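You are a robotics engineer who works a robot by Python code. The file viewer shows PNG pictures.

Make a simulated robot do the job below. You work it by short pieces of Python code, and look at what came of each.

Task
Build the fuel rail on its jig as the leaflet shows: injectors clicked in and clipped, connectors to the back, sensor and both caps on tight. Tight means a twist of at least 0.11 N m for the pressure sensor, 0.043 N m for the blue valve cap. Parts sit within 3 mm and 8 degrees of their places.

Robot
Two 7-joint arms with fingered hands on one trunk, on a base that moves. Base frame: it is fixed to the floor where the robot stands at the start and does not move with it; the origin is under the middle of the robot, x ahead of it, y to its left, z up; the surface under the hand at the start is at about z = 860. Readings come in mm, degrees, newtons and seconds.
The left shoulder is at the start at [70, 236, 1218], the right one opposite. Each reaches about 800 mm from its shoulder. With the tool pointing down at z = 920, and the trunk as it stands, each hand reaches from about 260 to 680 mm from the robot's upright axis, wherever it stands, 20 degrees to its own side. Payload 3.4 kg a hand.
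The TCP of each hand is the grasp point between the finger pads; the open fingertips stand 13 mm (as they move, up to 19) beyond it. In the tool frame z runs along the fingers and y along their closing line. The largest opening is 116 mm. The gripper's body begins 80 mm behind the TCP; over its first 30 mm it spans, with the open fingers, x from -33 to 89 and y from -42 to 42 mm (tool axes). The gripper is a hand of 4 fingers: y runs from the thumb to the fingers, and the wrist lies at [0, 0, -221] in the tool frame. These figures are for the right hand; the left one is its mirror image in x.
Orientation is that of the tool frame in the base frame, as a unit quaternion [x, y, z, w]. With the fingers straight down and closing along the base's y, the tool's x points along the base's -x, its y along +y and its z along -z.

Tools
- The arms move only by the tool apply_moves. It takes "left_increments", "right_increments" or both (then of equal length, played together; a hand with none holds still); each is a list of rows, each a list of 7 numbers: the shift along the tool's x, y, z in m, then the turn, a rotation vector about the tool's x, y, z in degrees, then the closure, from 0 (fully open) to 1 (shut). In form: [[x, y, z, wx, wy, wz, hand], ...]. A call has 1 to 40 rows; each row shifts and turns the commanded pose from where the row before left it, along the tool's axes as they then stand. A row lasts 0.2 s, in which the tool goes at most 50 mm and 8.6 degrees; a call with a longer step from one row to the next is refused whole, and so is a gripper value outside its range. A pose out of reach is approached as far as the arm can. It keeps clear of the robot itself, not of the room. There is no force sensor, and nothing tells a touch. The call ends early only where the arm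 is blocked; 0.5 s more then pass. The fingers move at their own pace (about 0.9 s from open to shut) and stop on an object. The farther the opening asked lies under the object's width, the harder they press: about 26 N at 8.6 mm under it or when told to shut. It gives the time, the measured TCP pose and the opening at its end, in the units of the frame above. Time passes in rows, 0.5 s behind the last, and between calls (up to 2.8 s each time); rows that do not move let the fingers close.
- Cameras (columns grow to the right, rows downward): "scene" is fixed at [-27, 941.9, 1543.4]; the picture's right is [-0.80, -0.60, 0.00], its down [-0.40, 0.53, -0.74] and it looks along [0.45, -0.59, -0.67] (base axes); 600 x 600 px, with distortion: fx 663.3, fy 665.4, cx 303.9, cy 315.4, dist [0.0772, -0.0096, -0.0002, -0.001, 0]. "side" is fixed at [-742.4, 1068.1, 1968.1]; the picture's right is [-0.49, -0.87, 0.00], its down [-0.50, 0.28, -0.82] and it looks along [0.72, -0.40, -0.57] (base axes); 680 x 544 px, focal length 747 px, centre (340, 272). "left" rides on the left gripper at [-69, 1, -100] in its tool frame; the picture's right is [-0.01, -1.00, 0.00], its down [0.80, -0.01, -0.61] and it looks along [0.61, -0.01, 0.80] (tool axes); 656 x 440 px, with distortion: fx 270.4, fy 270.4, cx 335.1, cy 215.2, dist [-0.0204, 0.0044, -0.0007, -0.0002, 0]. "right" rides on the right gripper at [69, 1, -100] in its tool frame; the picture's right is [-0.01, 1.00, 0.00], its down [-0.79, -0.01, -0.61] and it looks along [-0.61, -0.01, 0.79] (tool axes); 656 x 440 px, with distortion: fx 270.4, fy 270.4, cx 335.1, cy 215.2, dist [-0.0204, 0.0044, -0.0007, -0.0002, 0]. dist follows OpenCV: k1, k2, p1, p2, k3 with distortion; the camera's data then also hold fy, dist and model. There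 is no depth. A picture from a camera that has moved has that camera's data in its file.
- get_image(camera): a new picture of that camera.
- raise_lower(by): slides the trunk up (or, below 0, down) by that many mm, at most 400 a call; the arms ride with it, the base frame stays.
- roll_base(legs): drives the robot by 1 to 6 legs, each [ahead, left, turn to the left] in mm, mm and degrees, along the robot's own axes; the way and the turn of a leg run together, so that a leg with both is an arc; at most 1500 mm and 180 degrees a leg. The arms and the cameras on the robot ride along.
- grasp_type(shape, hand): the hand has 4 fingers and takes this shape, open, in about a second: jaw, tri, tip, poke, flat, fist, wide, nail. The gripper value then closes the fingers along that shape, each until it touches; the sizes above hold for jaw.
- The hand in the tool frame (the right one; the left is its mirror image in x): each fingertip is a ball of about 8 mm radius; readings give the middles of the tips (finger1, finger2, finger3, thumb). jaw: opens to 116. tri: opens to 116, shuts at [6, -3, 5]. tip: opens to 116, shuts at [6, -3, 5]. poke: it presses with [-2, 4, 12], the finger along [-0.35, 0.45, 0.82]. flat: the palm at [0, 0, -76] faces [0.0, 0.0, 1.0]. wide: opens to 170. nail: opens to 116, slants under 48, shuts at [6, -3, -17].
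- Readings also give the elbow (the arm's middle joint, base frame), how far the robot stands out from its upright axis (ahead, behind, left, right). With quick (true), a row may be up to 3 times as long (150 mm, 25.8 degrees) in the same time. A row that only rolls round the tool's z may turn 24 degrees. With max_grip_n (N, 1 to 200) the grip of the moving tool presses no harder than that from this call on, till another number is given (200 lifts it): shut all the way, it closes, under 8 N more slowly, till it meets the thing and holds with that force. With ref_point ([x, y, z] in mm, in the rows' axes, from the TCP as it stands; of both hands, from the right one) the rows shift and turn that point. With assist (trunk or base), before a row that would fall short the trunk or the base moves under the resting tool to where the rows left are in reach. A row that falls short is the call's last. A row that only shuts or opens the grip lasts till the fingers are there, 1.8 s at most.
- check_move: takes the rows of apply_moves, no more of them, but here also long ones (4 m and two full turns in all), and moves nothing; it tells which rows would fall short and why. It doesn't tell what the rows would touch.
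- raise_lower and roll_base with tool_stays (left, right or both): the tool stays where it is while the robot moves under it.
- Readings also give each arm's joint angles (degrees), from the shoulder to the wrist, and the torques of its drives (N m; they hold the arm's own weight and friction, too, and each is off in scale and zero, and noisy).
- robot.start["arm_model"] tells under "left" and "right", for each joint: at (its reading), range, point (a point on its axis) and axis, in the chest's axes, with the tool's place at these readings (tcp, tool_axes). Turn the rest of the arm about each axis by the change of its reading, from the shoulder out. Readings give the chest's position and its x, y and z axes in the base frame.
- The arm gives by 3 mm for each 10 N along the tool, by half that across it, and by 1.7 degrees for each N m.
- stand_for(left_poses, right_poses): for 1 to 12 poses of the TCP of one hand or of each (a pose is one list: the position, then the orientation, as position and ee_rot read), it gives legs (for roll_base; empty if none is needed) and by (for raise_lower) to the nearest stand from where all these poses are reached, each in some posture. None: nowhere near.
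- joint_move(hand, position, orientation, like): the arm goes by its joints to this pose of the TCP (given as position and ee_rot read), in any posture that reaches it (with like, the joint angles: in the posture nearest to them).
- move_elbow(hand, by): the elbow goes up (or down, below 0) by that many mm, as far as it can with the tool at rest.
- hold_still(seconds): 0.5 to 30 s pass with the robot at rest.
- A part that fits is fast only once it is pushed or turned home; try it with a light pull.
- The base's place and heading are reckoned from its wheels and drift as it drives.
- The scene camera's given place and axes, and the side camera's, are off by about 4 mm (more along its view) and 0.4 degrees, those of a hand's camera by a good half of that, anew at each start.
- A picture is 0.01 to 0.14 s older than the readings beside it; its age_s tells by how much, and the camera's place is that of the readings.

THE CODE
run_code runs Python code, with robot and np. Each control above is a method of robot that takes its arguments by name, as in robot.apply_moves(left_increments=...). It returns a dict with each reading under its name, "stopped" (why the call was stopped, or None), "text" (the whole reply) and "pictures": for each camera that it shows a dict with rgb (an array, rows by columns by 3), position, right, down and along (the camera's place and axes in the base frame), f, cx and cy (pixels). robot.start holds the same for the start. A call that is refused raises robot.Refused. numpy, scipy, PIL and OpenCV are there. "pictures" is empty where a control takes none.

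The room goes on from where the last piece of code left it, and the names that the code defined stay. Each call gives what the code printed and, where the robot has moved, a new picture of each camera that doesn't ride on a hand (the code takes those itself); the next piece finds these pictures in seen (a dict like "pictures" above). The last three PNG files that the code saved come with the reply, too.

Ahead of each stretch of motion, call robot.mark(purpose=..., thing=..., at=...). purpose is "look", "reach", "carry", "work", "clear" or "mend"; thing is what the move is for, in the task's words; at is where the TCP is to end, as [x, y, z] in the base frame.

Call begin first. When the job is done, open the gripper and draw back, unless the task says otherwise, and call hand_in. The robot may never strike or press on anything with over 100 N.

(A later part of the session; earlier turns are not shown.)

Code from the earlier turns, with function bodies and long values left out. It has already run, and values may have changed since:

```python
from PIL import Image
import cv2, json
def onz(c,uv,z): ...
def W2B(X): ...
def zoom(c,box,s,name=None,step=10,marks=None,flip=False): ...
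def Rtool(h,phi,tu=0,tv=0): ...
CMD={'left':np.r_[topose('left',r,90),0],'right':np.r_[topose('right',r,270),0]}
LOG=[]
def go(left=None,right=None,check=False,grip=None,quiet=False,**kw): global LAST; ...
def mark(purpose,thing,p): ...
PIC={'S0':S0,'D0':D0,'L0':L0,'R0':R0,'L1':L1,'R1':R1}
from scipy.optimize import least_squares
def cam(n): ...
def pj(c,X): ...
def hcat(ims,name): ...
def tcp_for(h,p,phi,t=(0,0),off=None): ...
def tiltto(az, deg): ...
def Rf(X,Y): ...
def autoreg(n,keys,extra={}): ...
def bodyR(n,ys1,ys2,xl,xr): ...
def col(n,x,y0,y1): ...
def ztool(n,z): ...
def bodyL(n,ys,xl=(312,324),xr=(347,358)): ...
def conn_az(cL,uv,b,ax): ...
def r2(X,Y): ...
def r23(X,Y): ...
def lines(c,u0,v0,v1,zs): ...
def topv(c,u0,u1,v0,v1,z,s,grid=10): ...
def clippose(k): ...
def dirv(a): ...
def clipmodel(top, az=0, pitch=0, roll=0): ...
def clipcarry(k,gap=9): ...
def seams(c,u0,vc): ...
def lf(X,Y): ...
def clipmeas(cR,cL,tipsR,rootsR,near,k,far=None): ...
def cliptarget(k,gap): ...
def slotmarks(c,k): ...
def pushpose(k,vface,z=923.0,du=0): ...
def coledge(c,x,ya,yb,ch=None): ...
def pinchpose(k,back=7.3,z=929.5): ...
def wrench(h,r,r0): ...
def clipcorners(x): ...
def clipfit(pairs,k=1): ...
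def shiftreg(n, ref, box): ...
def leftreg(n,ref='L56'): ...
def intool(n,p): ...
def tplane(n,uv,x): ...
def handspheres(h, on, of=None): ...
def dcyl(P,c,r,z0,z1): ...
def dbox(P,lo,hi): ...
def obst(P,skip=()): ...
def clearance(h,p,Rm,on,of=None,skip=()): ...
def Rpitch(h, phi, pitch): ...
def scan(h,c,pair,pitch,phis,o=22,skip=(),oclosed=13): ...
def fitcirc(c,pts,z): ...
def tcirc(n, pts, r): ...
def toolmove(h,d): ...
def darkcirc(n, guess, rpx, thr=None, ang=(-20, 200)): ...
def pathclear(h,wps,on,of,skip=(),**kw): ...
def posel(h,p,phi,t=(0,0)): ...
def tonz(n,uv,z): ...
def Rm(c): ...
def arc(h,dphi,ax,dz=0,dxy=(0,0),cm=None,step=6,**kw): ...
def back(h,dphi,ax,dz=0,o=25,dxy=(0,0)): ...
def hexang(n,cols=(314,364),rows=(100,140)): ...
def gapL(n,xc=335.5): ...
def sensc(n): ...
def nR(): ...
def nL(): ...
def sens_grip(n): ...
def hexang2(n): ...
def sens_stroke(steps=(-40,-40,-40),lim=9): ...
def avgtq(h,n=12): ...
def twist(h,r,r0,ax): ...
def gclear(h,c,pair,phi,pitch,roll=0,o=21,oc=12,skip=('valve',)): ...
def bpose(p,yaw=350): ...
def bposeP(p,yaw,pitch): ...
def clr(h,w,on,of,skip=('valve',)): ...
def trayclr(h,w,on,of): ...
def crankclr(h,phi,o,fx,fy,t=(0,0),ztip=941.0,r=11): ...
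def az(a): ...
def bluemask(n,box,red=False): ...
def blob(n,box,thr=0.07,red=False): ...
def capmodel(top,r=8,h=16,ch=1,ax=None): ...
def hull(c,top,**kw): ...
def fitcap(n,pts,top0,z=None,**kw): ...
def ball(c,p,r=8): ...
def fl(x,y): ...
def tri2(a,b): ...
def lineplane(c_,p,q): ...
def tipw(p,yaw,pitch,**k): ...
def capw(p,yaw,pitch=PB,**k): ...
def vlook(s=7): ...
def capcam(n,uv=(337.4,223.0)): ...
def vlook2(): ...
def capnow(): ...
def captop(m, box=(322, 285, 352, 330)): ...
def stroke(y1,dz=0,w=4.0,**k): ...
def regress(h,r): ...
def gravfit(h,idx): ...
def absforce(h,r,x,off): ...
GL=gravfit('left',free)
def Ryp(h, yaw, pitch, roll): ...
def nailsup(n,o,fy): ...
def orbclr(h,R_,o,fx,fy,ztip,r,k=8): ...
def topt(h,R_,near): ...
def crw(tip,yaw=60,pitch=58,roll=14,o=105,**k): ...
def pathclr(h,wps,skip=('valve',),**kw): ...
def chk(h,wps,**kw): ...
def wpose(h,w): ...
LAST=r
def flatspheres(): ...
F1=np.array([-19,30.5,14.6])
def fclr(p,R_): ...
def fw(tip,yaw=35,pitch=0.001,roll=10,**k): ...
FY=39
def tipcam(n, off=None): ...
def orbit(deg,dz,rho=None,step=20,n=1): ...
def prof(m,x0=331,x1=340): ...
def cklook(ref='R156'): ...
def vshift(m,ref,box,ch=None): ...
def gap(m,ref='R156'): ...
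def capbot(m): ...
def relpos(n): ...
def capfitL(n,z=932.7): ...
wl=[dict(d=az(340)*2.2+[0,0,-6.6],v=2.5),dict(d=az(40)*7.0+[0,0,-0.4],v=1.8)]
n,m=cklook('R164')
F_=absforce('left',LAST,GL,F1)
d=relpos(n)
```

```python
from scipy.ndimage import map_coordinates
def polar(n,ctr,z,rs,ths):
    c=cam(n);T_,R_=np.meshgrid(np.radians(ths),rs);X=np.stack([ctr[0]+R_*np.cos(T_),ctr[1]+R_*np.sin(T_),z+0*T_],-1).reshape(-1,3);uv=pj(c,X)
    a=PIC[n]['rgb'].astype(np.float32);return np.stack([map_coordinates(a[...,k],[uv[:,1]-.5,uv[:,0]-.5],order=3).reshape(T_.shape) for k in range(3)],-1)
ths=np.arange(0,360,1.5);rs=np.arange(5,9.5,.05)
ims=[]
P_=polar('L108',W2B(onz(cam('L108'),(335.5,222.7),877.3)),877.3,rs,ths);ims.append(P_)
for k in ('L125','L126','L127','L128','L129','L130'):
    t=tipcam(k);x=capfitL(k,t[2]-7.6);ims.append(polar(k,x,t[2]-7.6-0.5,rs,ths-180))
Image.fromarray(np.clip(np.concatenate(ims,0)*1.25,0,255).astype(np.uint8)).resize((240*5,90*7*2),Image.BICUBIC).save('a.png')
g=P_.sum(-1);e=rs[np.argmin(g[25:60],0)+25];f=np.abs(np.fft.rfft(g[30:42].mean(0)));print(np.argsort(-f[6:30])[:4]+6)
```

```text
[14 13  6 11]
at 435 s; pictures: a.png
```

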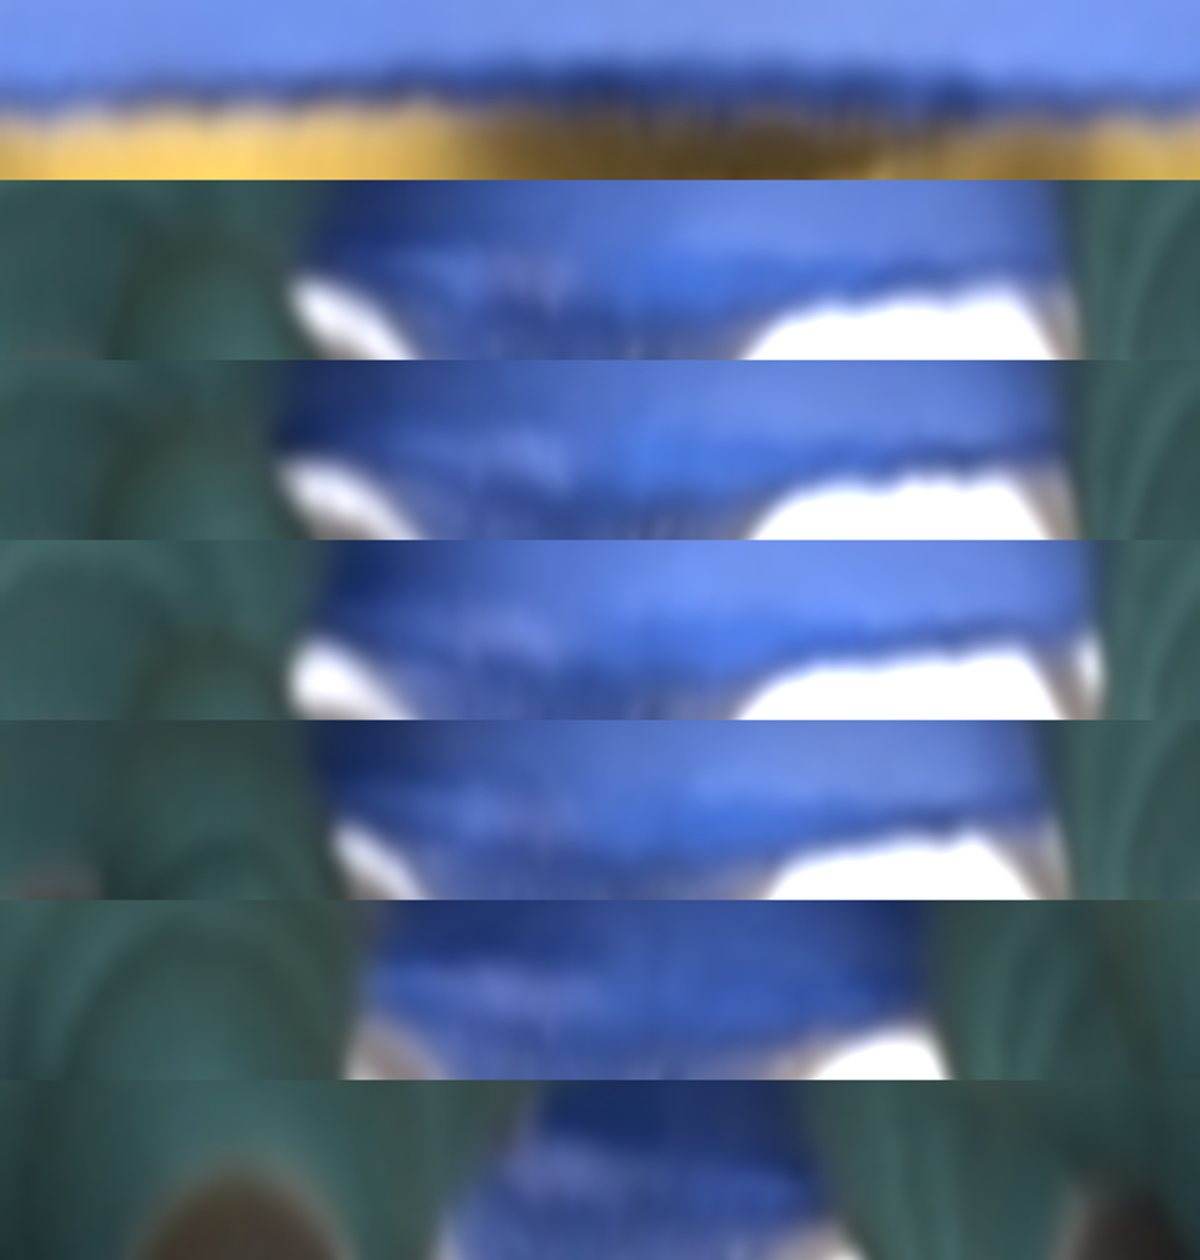

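```python
cm=CMD['left'];tipc=cm[:3]+Rtool('left',*cm[3:6])@F1;print(tipc)
wl=[fw(tipc+az(5)*0.5+[0,0,-1.3],FY-1,v=1.5,w=2)]+[fw(tipc+az(5)*(0.5+2.2*f)+[0,0,-1.5],FY-1-10*f,w=2.0) for f in (.5,1)]
print([fclr(w['p']+[-3.5,-2,5],Rtool('left',w['phi'],*w['t'])) for w in wl])
mark('work','blue valve cap',wl[-1]['p'])
r=go(left=wl,sm=0.8)
n,m=cklook('R165');F_=absforce('left',LAST,GL,F1);print(F_,capbot(m));d=relpos(n)
print('torque',(d[0]*(F_[0][1]-.8)-d[1]*(F_[0][0]-.2))/1000)
```

```text
[ 46.43   8.55 933.3 ]
[(8.4, 'clip2'), (5.7, 'clip2'), (3.3, 'clip2')]
left meas [ 42.5  -30.63 947.4   29.16  10.34   5.42] m-cmd [-5.14 -1.73  6.52  1.16  1.51  0.72] open 0.0 
   q [93.5, -8.0, -121.9, 100.8, -101.5, 66.4, -38.5] tq [3.83, -3.31, 4.23, 0.48, -0.65, -4.37, -0.64]
t 437.1 stopped None chest [11.7, 361.3, 1329.1]
L131 R166 [[-19.1, 28.1, 15.4], [19.6, 9.6, 13.6], [19.5, -9.9, 13.3], [-17.9, 19.2, 2.2]] tip [ 42.94   6.63 939.84] (array([ 16.14,  -0.98, -24.21]), array([-0.25, -0.01, -0.47]))
(array([ 15.5,   2.1, -25.4]), array([ 0.01, -0.04,  0.07])) (np.float64(277.32), array([ 1.28, -2.81]))
L131 cap [42.35 -1.98] tip [ 43.2   4.1 939.3] rho 6.1 th 82
torque -0.09178124476883387
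at 437 s; pictures: scene, side, b.png
```

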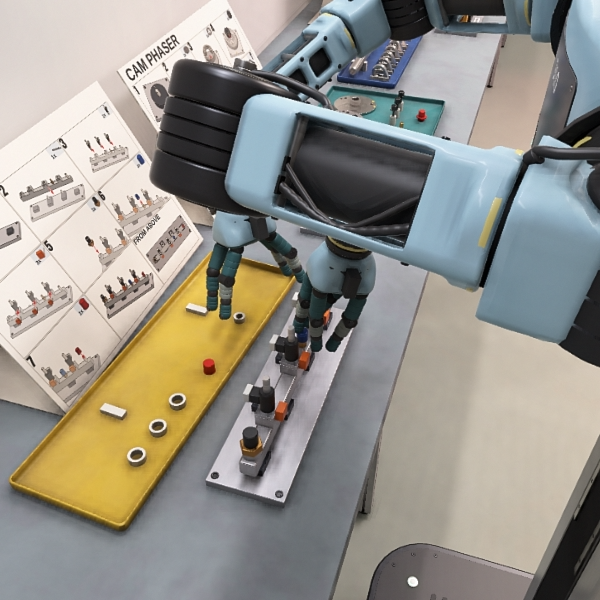

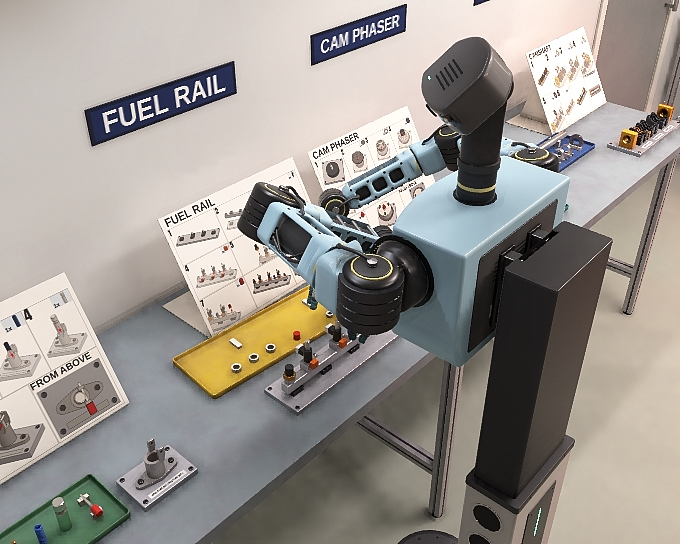

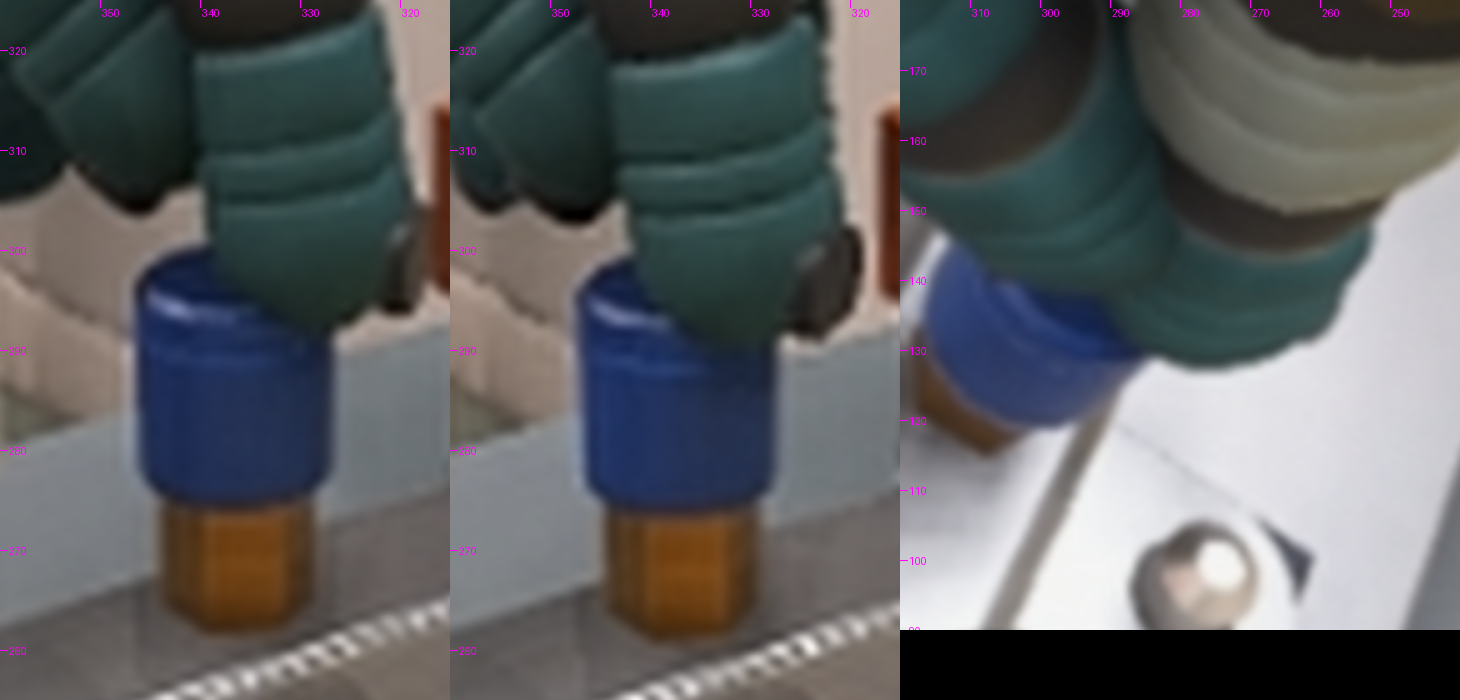

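```python
for i in range(150,163):
    c_,r_=LOG[i];print(i,r_['time'],c_['right'][2:4].round(1),round(116*(1-c_['right'][6])),r_['right_joint torques'][6],r_['right_joint torques'][3])
ks=['L%d'%i for i in range(93,104)]
for k in ks: print(k,PIC[k].get('time'),PIC[k].get('age_s'),[kk for kk in PIC[k].keys()][:0],end='; ')
ims=[zoom(cam(k),(315,265,360,310),5,flip=True) for k in ks]
hcat(ims[:6],'a.png');hcat(ims[6:],'b.png')
print([(k,PIC[k]['cmd'][3].round(),round(116*(1-PIC[k]['cmd'][6]))) for k in ['R%d'%i for i in range(127,139)]])
```

```text
150 335.2 [935.4 422. ] 9 0.13 -1.17
151 337.0 [935.3 382. ] 9 0.25 -1.41
152 339.4 [926.3 401.2] 33 0.16 -0.76
153 340.5 [924.5 401.2] 30 0.16 -1.03
154 341.8 [924.5 401.2] 14 0.14 -1.36
155 343.1 [924.5 389.2] 14 0.31 -0.64
156 344.5 [924.5 377.2] 14 0.27 -0.9
157 348.5 [924.5 377.2] 0 0.25 -0.92
158 351.9 [937.8 412. ] 24 0.11 -0.89
159 353.5 [937.8 412. ] 8 0.1 -1.31
160 354.9 [928.8 412. ] 8 0.07 -0.09
161 356.3 [928.8 397. ] 8 0.45 -0.69
162 358.0 [959.3 397. ] 30 0.11 -1.21
L93 None 0.016 []; L94 None 0.043 []; L95 None 0.044 []; L96 None 0.039 []; L97 None 0.034 []; L98 None 0.042 []; L99 None 0.032 []; L100 None 0.038 []; L101 None 0.023 []; L102 None 0.015 []; L103 None 0.015 []; [('R127', np.float64(382.0), 9), ('R128', np.float64(401.0), 33), ('R129', np.float64(401.0), 30), ('R130', np.float64(401.0), 14), ('R131', np.float64(389.0), 14), ('R132', np.float64(377.0), 14), ('R133', np.float64(377.0), 0), ('R134', np.float64(412.0), 24), ('R135', np.float64(412.0), 8), ('R136', np.float64(412.0), 8), ('R137', np.float64(397.0), 8), ('R138', np.float64(397.0), 30)]
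at 437 s; pictures: a.png, b.png
```

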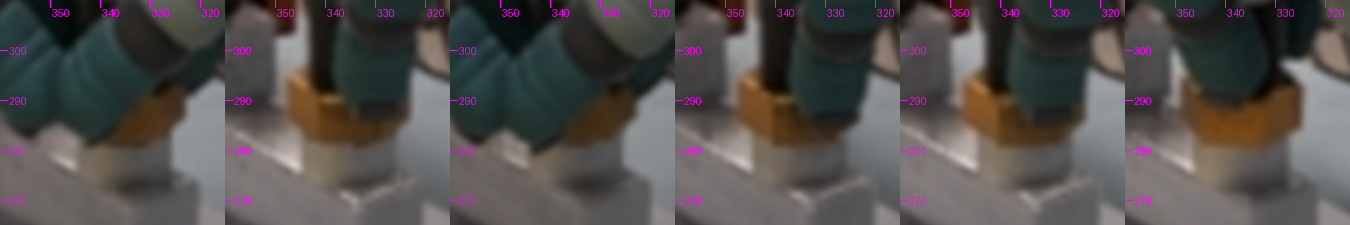

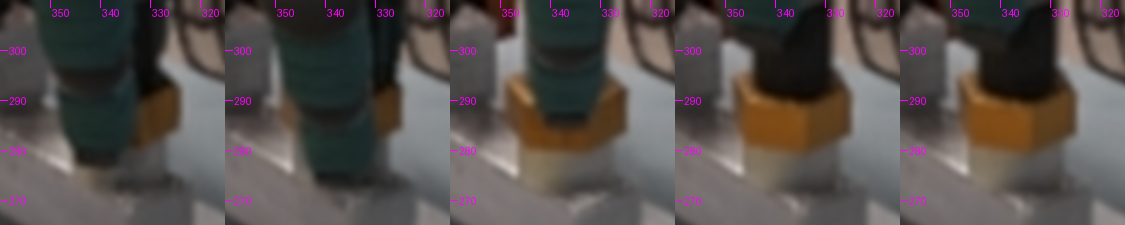

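```python
wl=[fw([44.5,7.0,938.5],29,v=4),fw([43.5,7.0,942.8],31,v=4,w=3),fw([41.6,5.2,942.8],43,v=4,w=5),fw([41.6,5.2,940.3],43,v=2)]
mark('work','blue valve cap',wl[-1]['p'])
r=go(left=wl,sm=0.8)
n,m=cklook('R164');F_=absforce('left',LAST,GL,F1);print(F_,capbot(m));d=relpos(n);gap(m,'R164')
```

```text
left meas [ 51.93 -33.31 950.1   42.85   7.17   6.84] m-cmd [ 2.02 -1.73  0.72 -0.15 -0.14  0.02] open 0.0 
   q [92.0, -8.3, -119.9, 98.1, -98.1, 68.6, -28.7] tq [8.57, 0.13, 3.56, 0.94, 0.09, 0.09, -0.14]
t 439.0 stopped None chest [15.2, 357.1, 1326.7]
L132 R167 [[-19.5, 31.7, 15.2], [19.6, 9.6, 13.6], [19.5, -9.9, 13.3], [-18.5, 21.3, 2.0]] tip [ 44.52   2.88 940.78] (array([-1.01, -1.36, -1.12]), array([ 0.01, -0.04, -0.04]))
(array([-0.8, -0. , -3.7]), array([ 0.  ,  0.  , -0.02])) (np.float64(276.77), array([-1.15, -0.92]))
L132 cap [45.07 -2.56] tip [ 43.    3.1 941. ] rho 6.0 th 110
R167 hex [ 0.54 -0.02] cap [ 0.62 -0.18] down mm 0.13
at 439 s; pictures: scene, side, b.png
```

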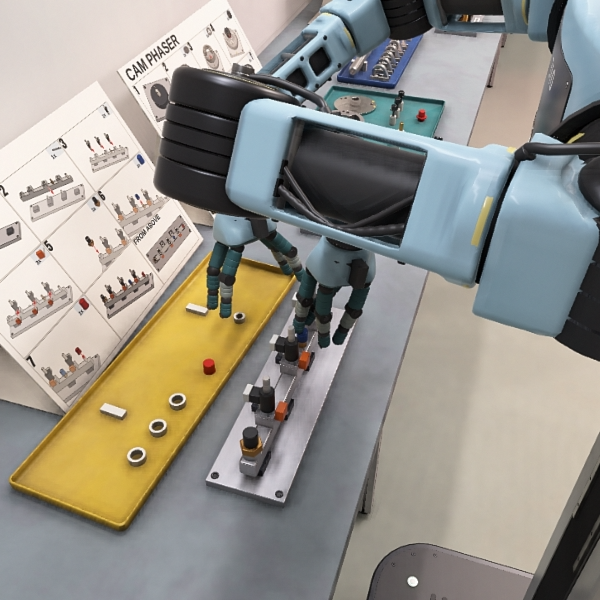

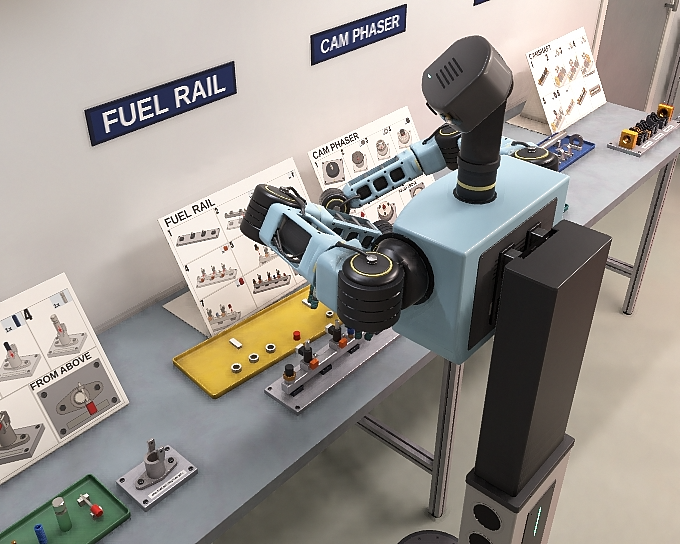

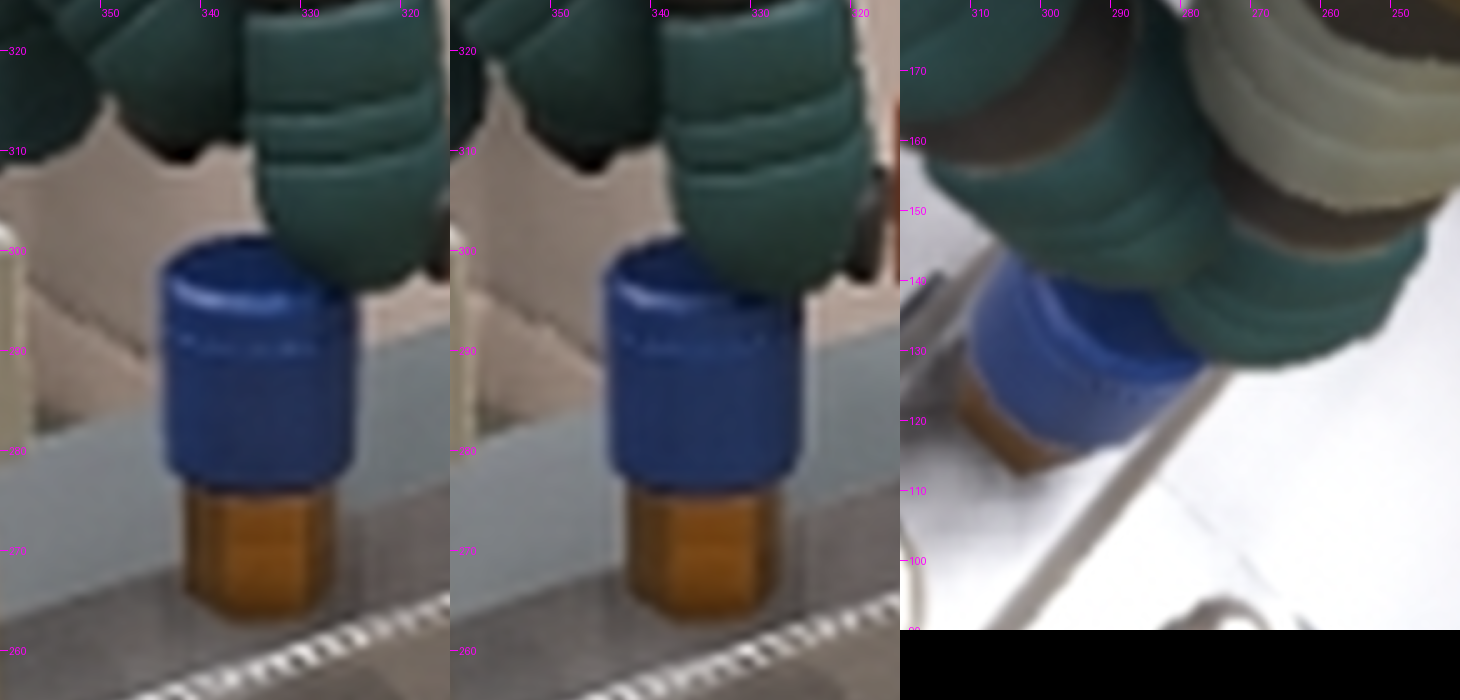

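```python
wl=[dict(d=az(340)*1.8+[0,0,-8.2],v=3),dict(d=az(22)*6.3+[0,0,-0.3],v=2)]
mark('work','blue valve cap',CMD['left'][:3]+[7.5,1.7,-8.5])
r=go(left=wl,sm=0.8)
n,m=cklook('R167');F_=absforce('left',LAST,GL,F1);print(F_,capbot(m));d=relpos(n)
print('torque',(d[0]*(F_[0][1]-.8)-d[1]*(F_[0][0]-.2))/1000)
```

```text
left meas [ 53.37 -31.58 946.7   43.74   8.89   7.54] m-cmd [-4.08 -1.75  5.82  0.74  1.58  0.72] open 0.0 
   q [91.3, -10.3, -120.3, 96.0, -98.7, 69.5, -27.3] tq [4.0, -3.23, 2.88, -0.13, -0.58, -3.68, -0.53]
t 441.0 stopped None chest [11.8, 359.0, 1326.7]
L133 R168 [[-19.2, 30.9, 15.4], [19.6, 9.6, 13.6], [19.5, -9.9, 13.3], [-18.1, 20.7, 2.4]] tip [ 44.4    2.64 938.93] (array([ 13.06,   0.26, -24.06]), array([-0.22,  0.03, -0.35]))
(array([ 11.5,   3.2, -25.2]), array([ 0.01, -0.02,  0.06])) (np.float64(277.35), array([ 1.16, -2.7 ]))
L133 cap [42.7  -4.28] tip [ 43.4   2.2 939. ] rho 6.5 th 84
torque -0.07183857997818285
at 441 s; pictures: scene, side, b.png
```

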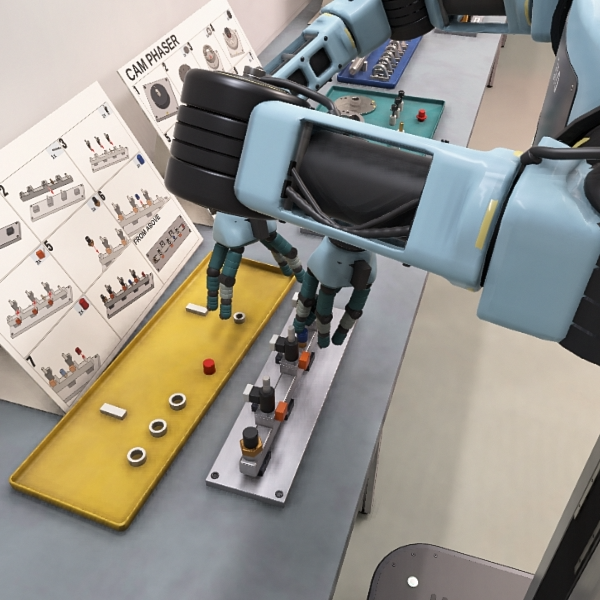

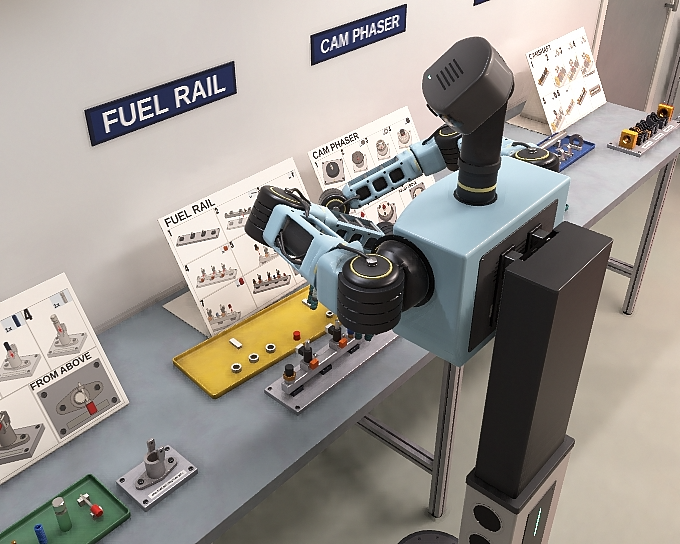

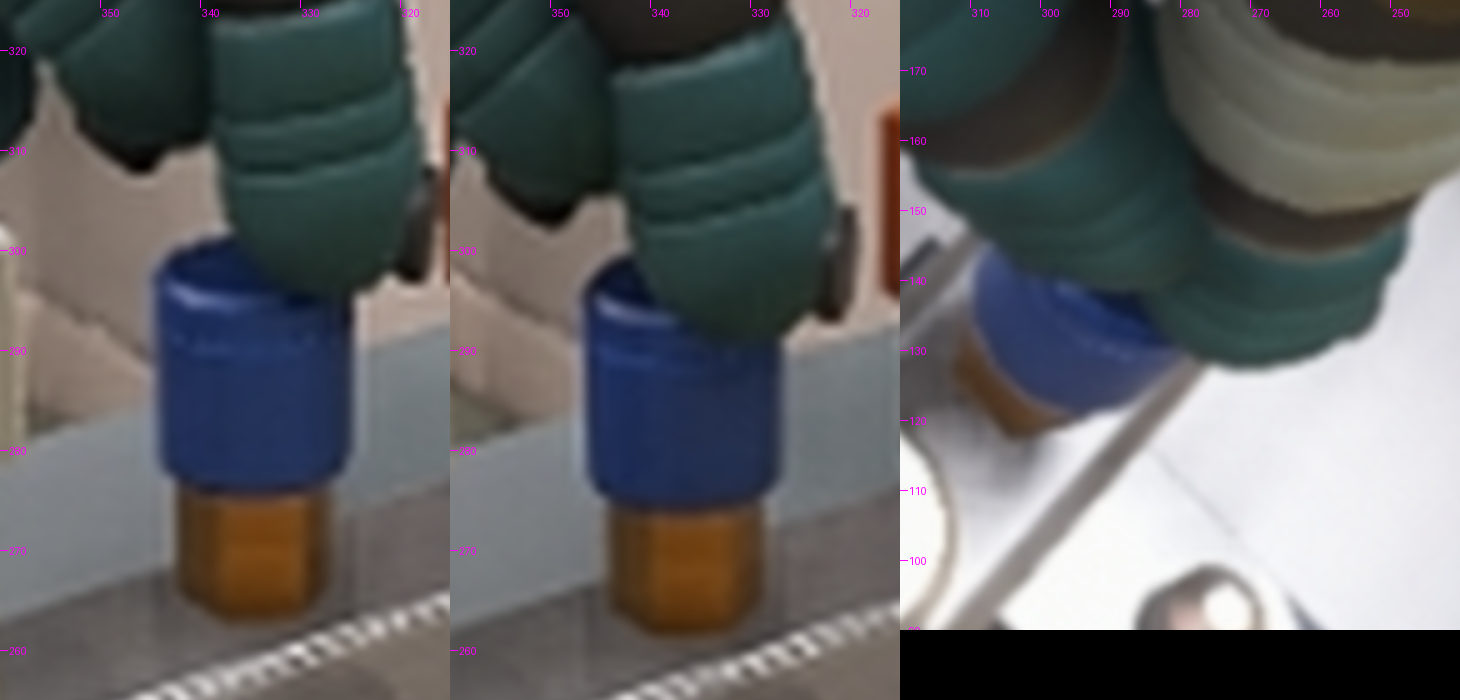

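```python
def edges(m):
    a=PIC[m]['rgb'].astype(float);o=a[...,0]-a[...,2]
    row=o[266:272,318:352].mean(0);w=np.clip(row-15,0,None);xs=np.arange(318,352)+.5
    e=(row>0.25*row.max());xc=(xs[e].min()+xs[e].max())/2
    b=(a[...,2]-a[...,0])[281:287,315:355].mean(0);f=np.clip((b-10)/(b.max()*.7-10),0,1);xc=((np.arange(315,355)+.5)*f).sum()/f.sum()
    ys=np.arange(255,305,.05);out=[]
    X,Y=np.meshgrid(xc+np.linspace(-2.5,2.5,11),ys)
    P=np.stack([map_coordinates(a[...,k],[Y-.5,X-.5],order=3) for k in range(3)],-1).mean(1);s=P[:,0]-P[:,2];L=P.mean(1)
    def cross(y0,y1,lo,hi):
        i=(ys>=y0)&(ys<y1);f=np.clip((s[i]-lo)/(hi-lo),0,1);return y0+(1-f).sum()*.05
    hb=cross(259,267,s[(ys>257)&(ys<259.5)].mean(),s[(ys>266)&(ys<269)].mean())
    cb=cross(272,283,s[(ys>269)&(ys<272)].mean(),s[(ys>283)&(ys<286)].mean())
    Lr=P[:,0];cb2=ys[(ys>271)&(ys<282)][np.argmin(np.gradient(Lr)[(ys>271)&(ys<282)])]
    return xc,hb,cb,cb2
for k in range(154,169):
    xc,hb,cb,cb2=edges('R%d'%k);print(k,'x %.2f hexbot %.2f capbot %.2f  diff %.2f  diff2 %.2f'%(xc,hb,cb,cb-hb,cb2-hb))
hcat([zoom(cam('R%d'%k),(320,258,350,304),7,flip=True) for k in (146,156,160,161,162,164,167)],'a.png')
```

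```text
154 x 335.58 hexbot 264.97 capbot 279.28  diff 14.31  diff2 13.08
155 x 335.74 hexbot 264.99 capbot 279.52  diff 14.52  diff2 13.01
156 x 335.63 hexbot 264.82 capbot 279.28  diff 14.46  diff2 13.18
157 x 335.35 hexbot 264.74 capbot 278.85  diff 14.12  diff2 13.21
158 x 334.97 hexbot 264.62 capbot 277.98  diff 13.37  diff2 12.58
159 x 335.20 hexbot 265.04 capbot 277.95  diff 12.91  diff2 12.91
160 x 334.74 hexbot 264.65 capbot 277.15  diff 12.51  diff2 12.30
161 x 334.62 hexbot 264.52 capbot 276.43  diff 11.91  diff2 11.48
162 x 334.37 hexbot 264.21 capbot 276.12  diff 11.91  diff2 11.74
163 x 333.32 hexbot 263.26 capbot 274.97  diff 11.71  diff2 11.34
164 x 334.78 hexbot 264.06 capbot 275.99  diff 11.93  diff2 11.84
165 x 337.15 hexbot 263.13 capbot 274.65  diff 11.52  diff2 11.02
166 x 338.33 hexbot 262.57 capbot 274.10  diff 11.53  diff2 11.28
167 x 335.07 hexbot 264.04 capbot 275.82  diff 11.78  diff2 11.76
168 x 337.37 hexbot 262.80 capbot 274.28  diff 11.48  diff2 11.25
at 441 s; pictures: a.png
```

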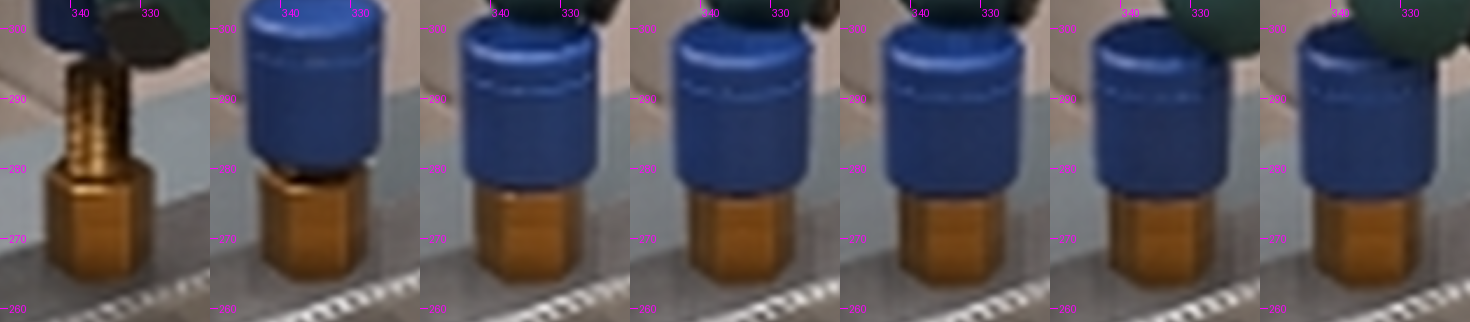

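```python
cm=CMD['left'];tipc=cm[:3]+Rtool('left',*cm[3:6])@F1
wl=[fw(tipc+az(-10)*(1.0*f)+[0,0,-0.6*min(1,2*f)],43-13*f,w=2.5) for f in (.33,.66,1)]
mark('work','blue valve cap',wl[-1]['p'])
r=go(left=wl,sm=0.8)
n,m=cklook('R168');F_=absforce('left',LAST,GL,F1);print(F_,np.round(edges(m),2));d=relpos(n)
print('torque',(d[0]*(F_[0][1]-.8)-d[1]*(F_[0][0]-.2))/1000)
```

```text
left meas [ 45.25 -30.93 945.3   31.09  10.35   5.52] m-cmd [-4.7   0.01  5.02  1.09  1.69  0.53] open 0.0 
   q [93.0, -8.3, -121.6, 100.2, -101.6, 66.9, -36.7] tq [2.15, -3.73, 3.52, 0.8, -0.4, -4.36, -0.69]
t 443.0 stopped None chest [11.6, 359.5, 1326.7]
L134 R169 [[-18.8, 28.8, 14.5], [19.6, 9.6, 13.6], [19.5, -9.9, 13.3], [-17.8, 18.4, 3.2]] tip [ 45.38   5.4  939.56] (array([ 15.55,  -1.74, -26.89]), array([-0.24,  0.03, -0.51]))
(array([ 14.8,   1.7, -27.8]), array([ 0.01, -0.02,  0.03])) [337.77 262.39 273.9  273.7 ]
L134 cap [43.46 -2.33] tip [ 45.4   3.5 939.2] rho 6.1 th 72
torque -0.08284229924129317
at 443 s; pictures: scene, side, b.png
```

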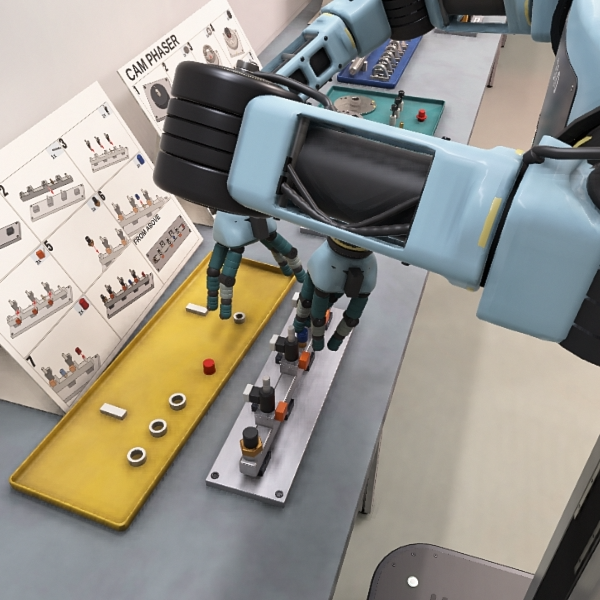

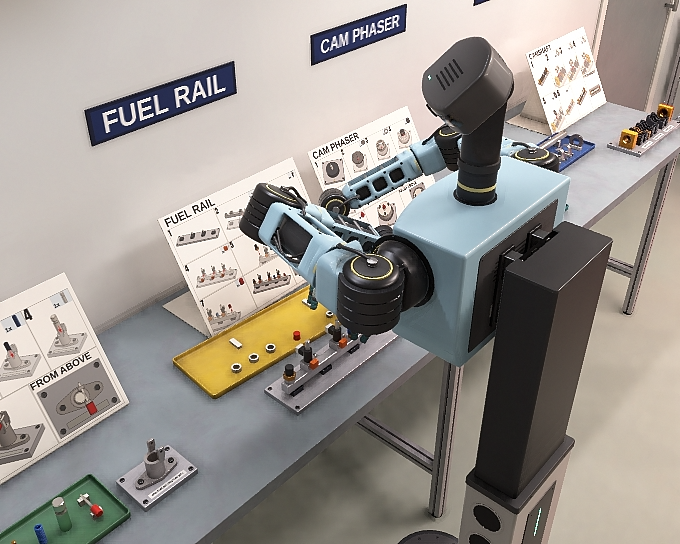

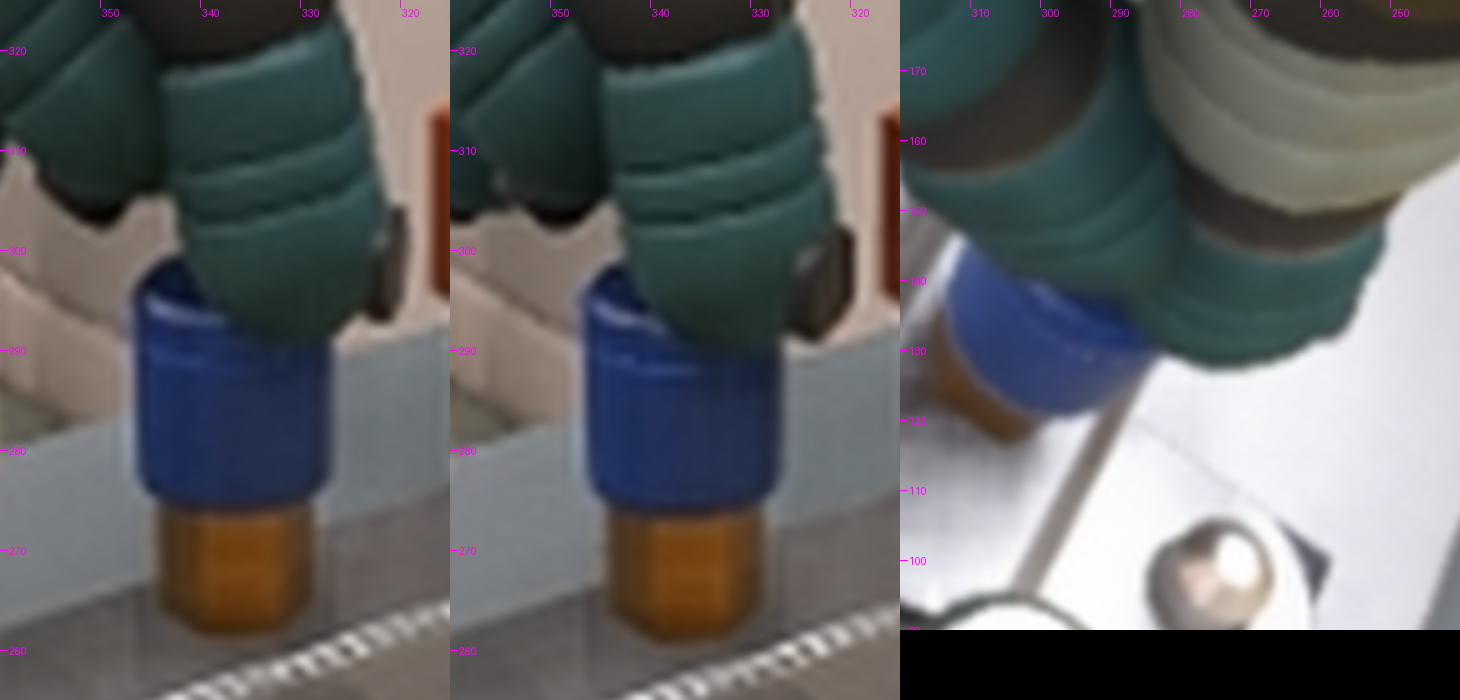

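```python
RED=np.array([-1.6,121.1,879.5]);OFR=np.array([-19,0.5,5.])
def rw(p,phi=410,t=(0,0),off=None,**k): return dict(p=tcp_for('right',p,phi,t=t,off=OFR if off is None else off),phi=phi,t=t,**k)
mark('clear','blue valve cap',[0,-45,1030])
r=go(left=[fw([48.6,6.5,938.5],30,v=4),fw([48,6,950],31,v=8),fw([45,-4,1005],35,v=30,roll=4)],sm=0.8)
n=nL();m=nR();print(n,m,np.round(edges(m),2))
wl=[dict(p=[-60,-50,1045],phi=55,t=(0,0)),dict(p=[-200,-30,1050],phi=80)]
wr=[rw(RED+[40,-5,55],412,t=tiltto(235,5),o=60),rw(RED+[0,0,24],o=28,v=25)]
print(chk('left',wl),chk('right',wr),min(pathclr('right',wr)))
mark('reach','red cap',wr[-1]['p'])
r=go(left=wl,right=wr)
n2=nL();m2=nR();print(n2,m2,r['right_fingertips'])
c2=cam(m2)
zoom(c2,(265,135,405,265),6,'a.png',flip=True,marks=[hull(c2,RED,r=7.8)])
hcat([Image.fromarray(PIC[n]['rgb'][::-1,::-1]),Image.fromarray(PIC[m]['rgb'][::-1,::-1])],'b.png')
```

```text
left meas [  47.96  -41.57 1014.5    35.06    3.21    2.18] m-cmd [ 0.49 -0.92 -2.94  0.06 -0.07 -0.12] open 0.0 
   q [98.9, 0.0, -112.5, 107.1, -90.6, 69.0, -39.3] tq [10.31, 0.59, 4.99, 0.33, -0.13, -0.02, -0.18]
t 445.7 stopped None chest [16.5, 358.4, 1327.4]
L135 R170 [335.42 264.06 276.06 275.9 ]
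every row is in reach every row is in reach (31.4, 'con3')
left meas [-199.88  -33.58 1048.7    79.8    -0.25   -0.05] m-cmd [ 0.12 -3.58 -1.3  -0.2  -0.25 -0.05] open 0.0 
   q [110.9, 59.8, -123.8, 138.2, -94.6, 72.1, -24.6] tq [7.18, -2.68, 4.33, 0.91, -0.01, -0.01, -0.12]
right meas [ 12.45 136.79 906.5  409.88  -0.27  -0.24] m-cmd [ 2.22  0.81 -2.   -0.12 -0.27 -0.24] open 27.9 
   q [79.1, 8.3, -112.4, 67.8, -91.5, 64.1, 12.5] tq [18.63, -0.14, 4.27, -0.64, -0.05, 0.06, 0.08]
t 448.5 stopped None chest [15.0, 359.2, 1327.4]
L136 R171 [[19.2, 22.5, 4.8], [-18.9, 22.4, 4.0], [-18.6, -22.4, 5.2], [18.1, -21.5, 4.7]]
at 449 s; pictures: scene, side, a.png, b.png
```

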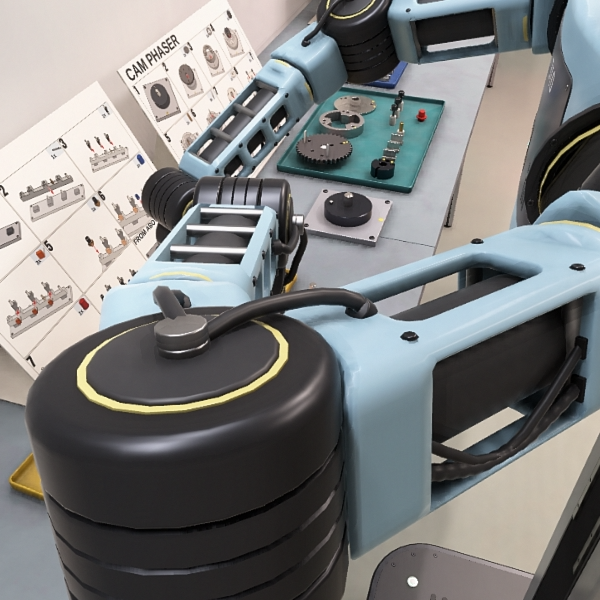

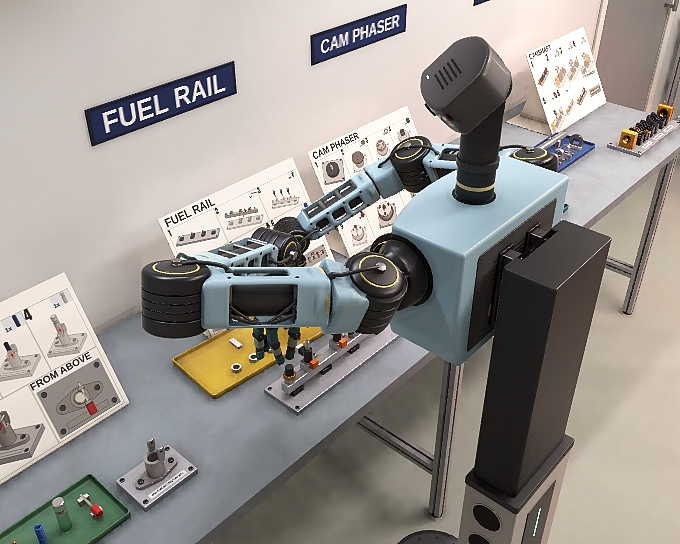

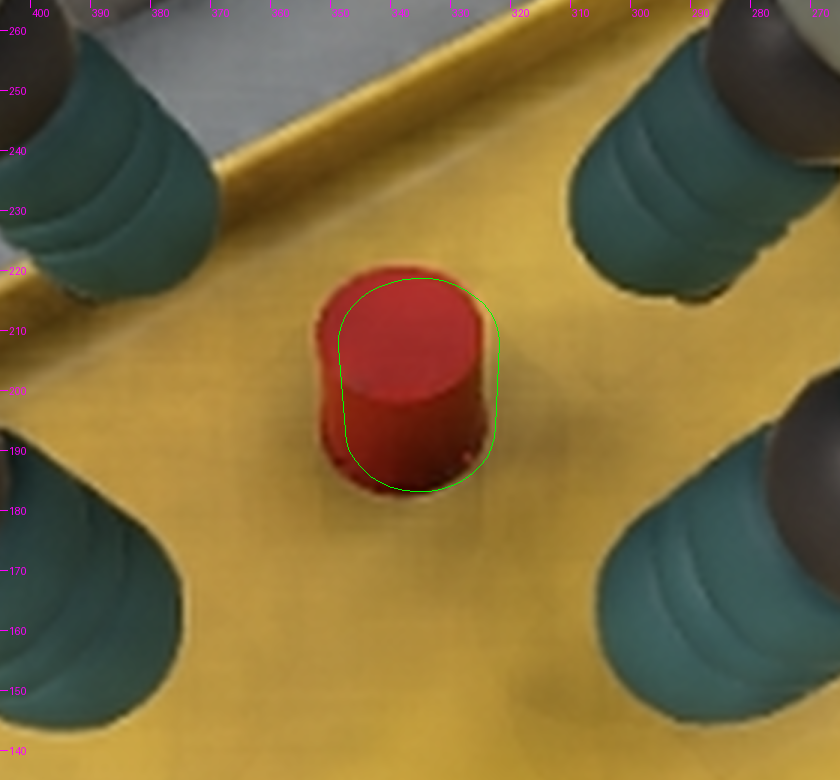

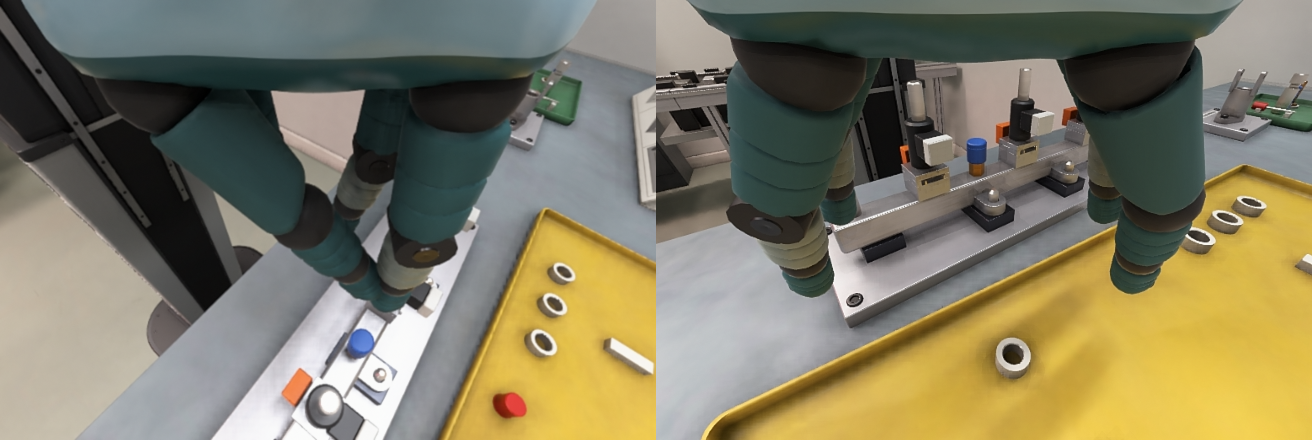

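```python
print(tonz(m2,(339.4,231.5),5),tonz(m2,(340,163),5))
print(W2B(onz(c2,(338.5,209.3),879.5)),fitcirc(c2,[(352.3,209.5),(324.6,209.5),(338.5,220.7),(338.5,198.2),(348.5,217.3),(328.5,217.3)],879.5))
print('bottom',[fitcirc(c2,[(351.5,194),(323.8,194.5),(338,182.5),(347.5,185.8),(328,186)],z) for z in (863,864,865)])
zoom(cam('L135'),(125,15,170,55),14,'a.png',flip=True)
hcat([zoom(cam('R139'),(230,225,430,340),4,flip=True),zoom(cam('R170'),(230,225,430,340),4,flip=True)],'b.png')
```

```text
[-19.39   0.95   5.  ] [18.45  1.12  5.  ]
[ -0.31 119.69 879.5 ] (array([ -0.54, 119.4 ,   8.02]), np.float64(0.0723038142306267))
bottom [(array([ -0.85, 119.36,   8.67]), np.float64(0.03654637604216404)), (array([ -0.44, 119.86,   8.61]), np.float64(0.036289582564004164)), (array([ -0.03, 120.37,   8.55]), np.float64(0.03603278907027985))]
at 449 s; pictures: a.png, b.png
```

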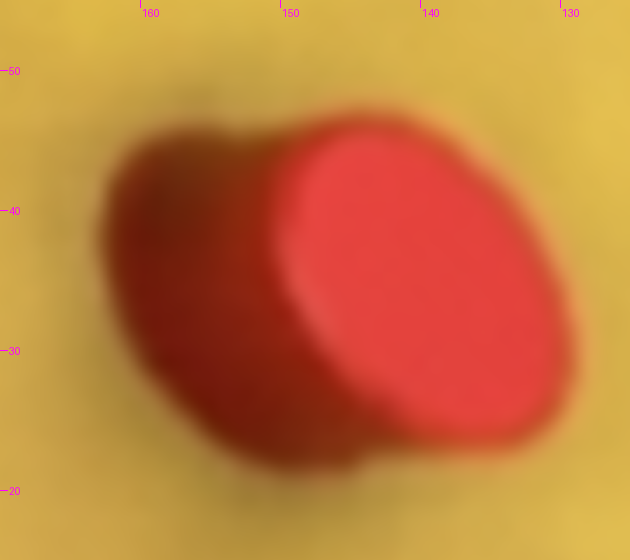

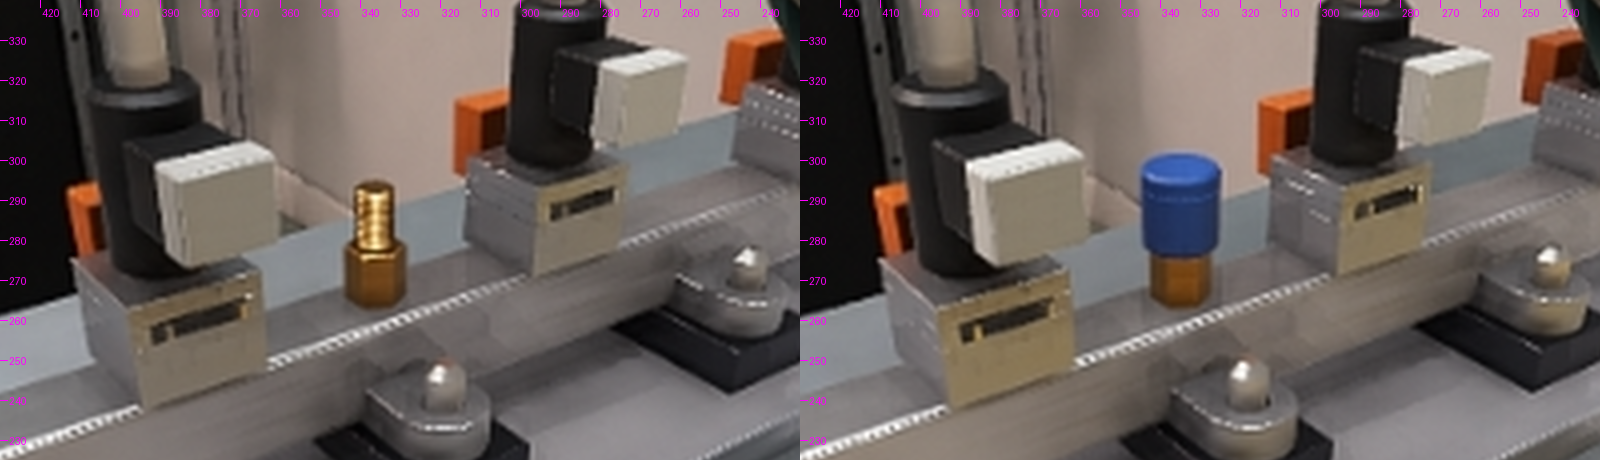

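```python
print(tri2((c2,(338.5,209.3)),(cam('L135'),(139.6,35.2))))
PF=np.array([-19.4,0.95,5.]);pp=tipcam(m2,PF);RC=np.array([-0.5,119.45,879.5]);d=RC-[0,0,4.3]-pp;print(pp,d)
mark('reach','red cap',CMD['right'][:3]+d)
r=go(right=[dict(d=d,v=10,o=25)],sm=1.0)
m=nR();c2=cam(m);print(m,tipcam(m,PF))
zoom(c2,(285,185,395,275),8,'a.png',flip=True,marks=[hull(c2,RC,r=8,ch=.1,h=16.3)])
```

```text
[ -2.05 119.01 878.87]
[  1.47 121.76 902.2 ] [ -1.97  -2.31 -27.  ]
right meas [  8.35 134.06 877.9  409.88  -0.27  -0.24] m-cmd [ 0.09  0.4  -3.6  -0.12 -0.27 -0.24] open 25.9 
   q [75.5, 5.9, -113.3, 63.2, -92.5, 61.9, 11.4] tq [19.31, 0.02, 3.72, -0.41, -0.14, -0.06, 0.17]
t 449.9 stopped None chest [14.9, 359.3, 1327.4]
R172 [ -2.8  118.57 873.2 ]
at 450 s; pictures: scene, side, a.png
```

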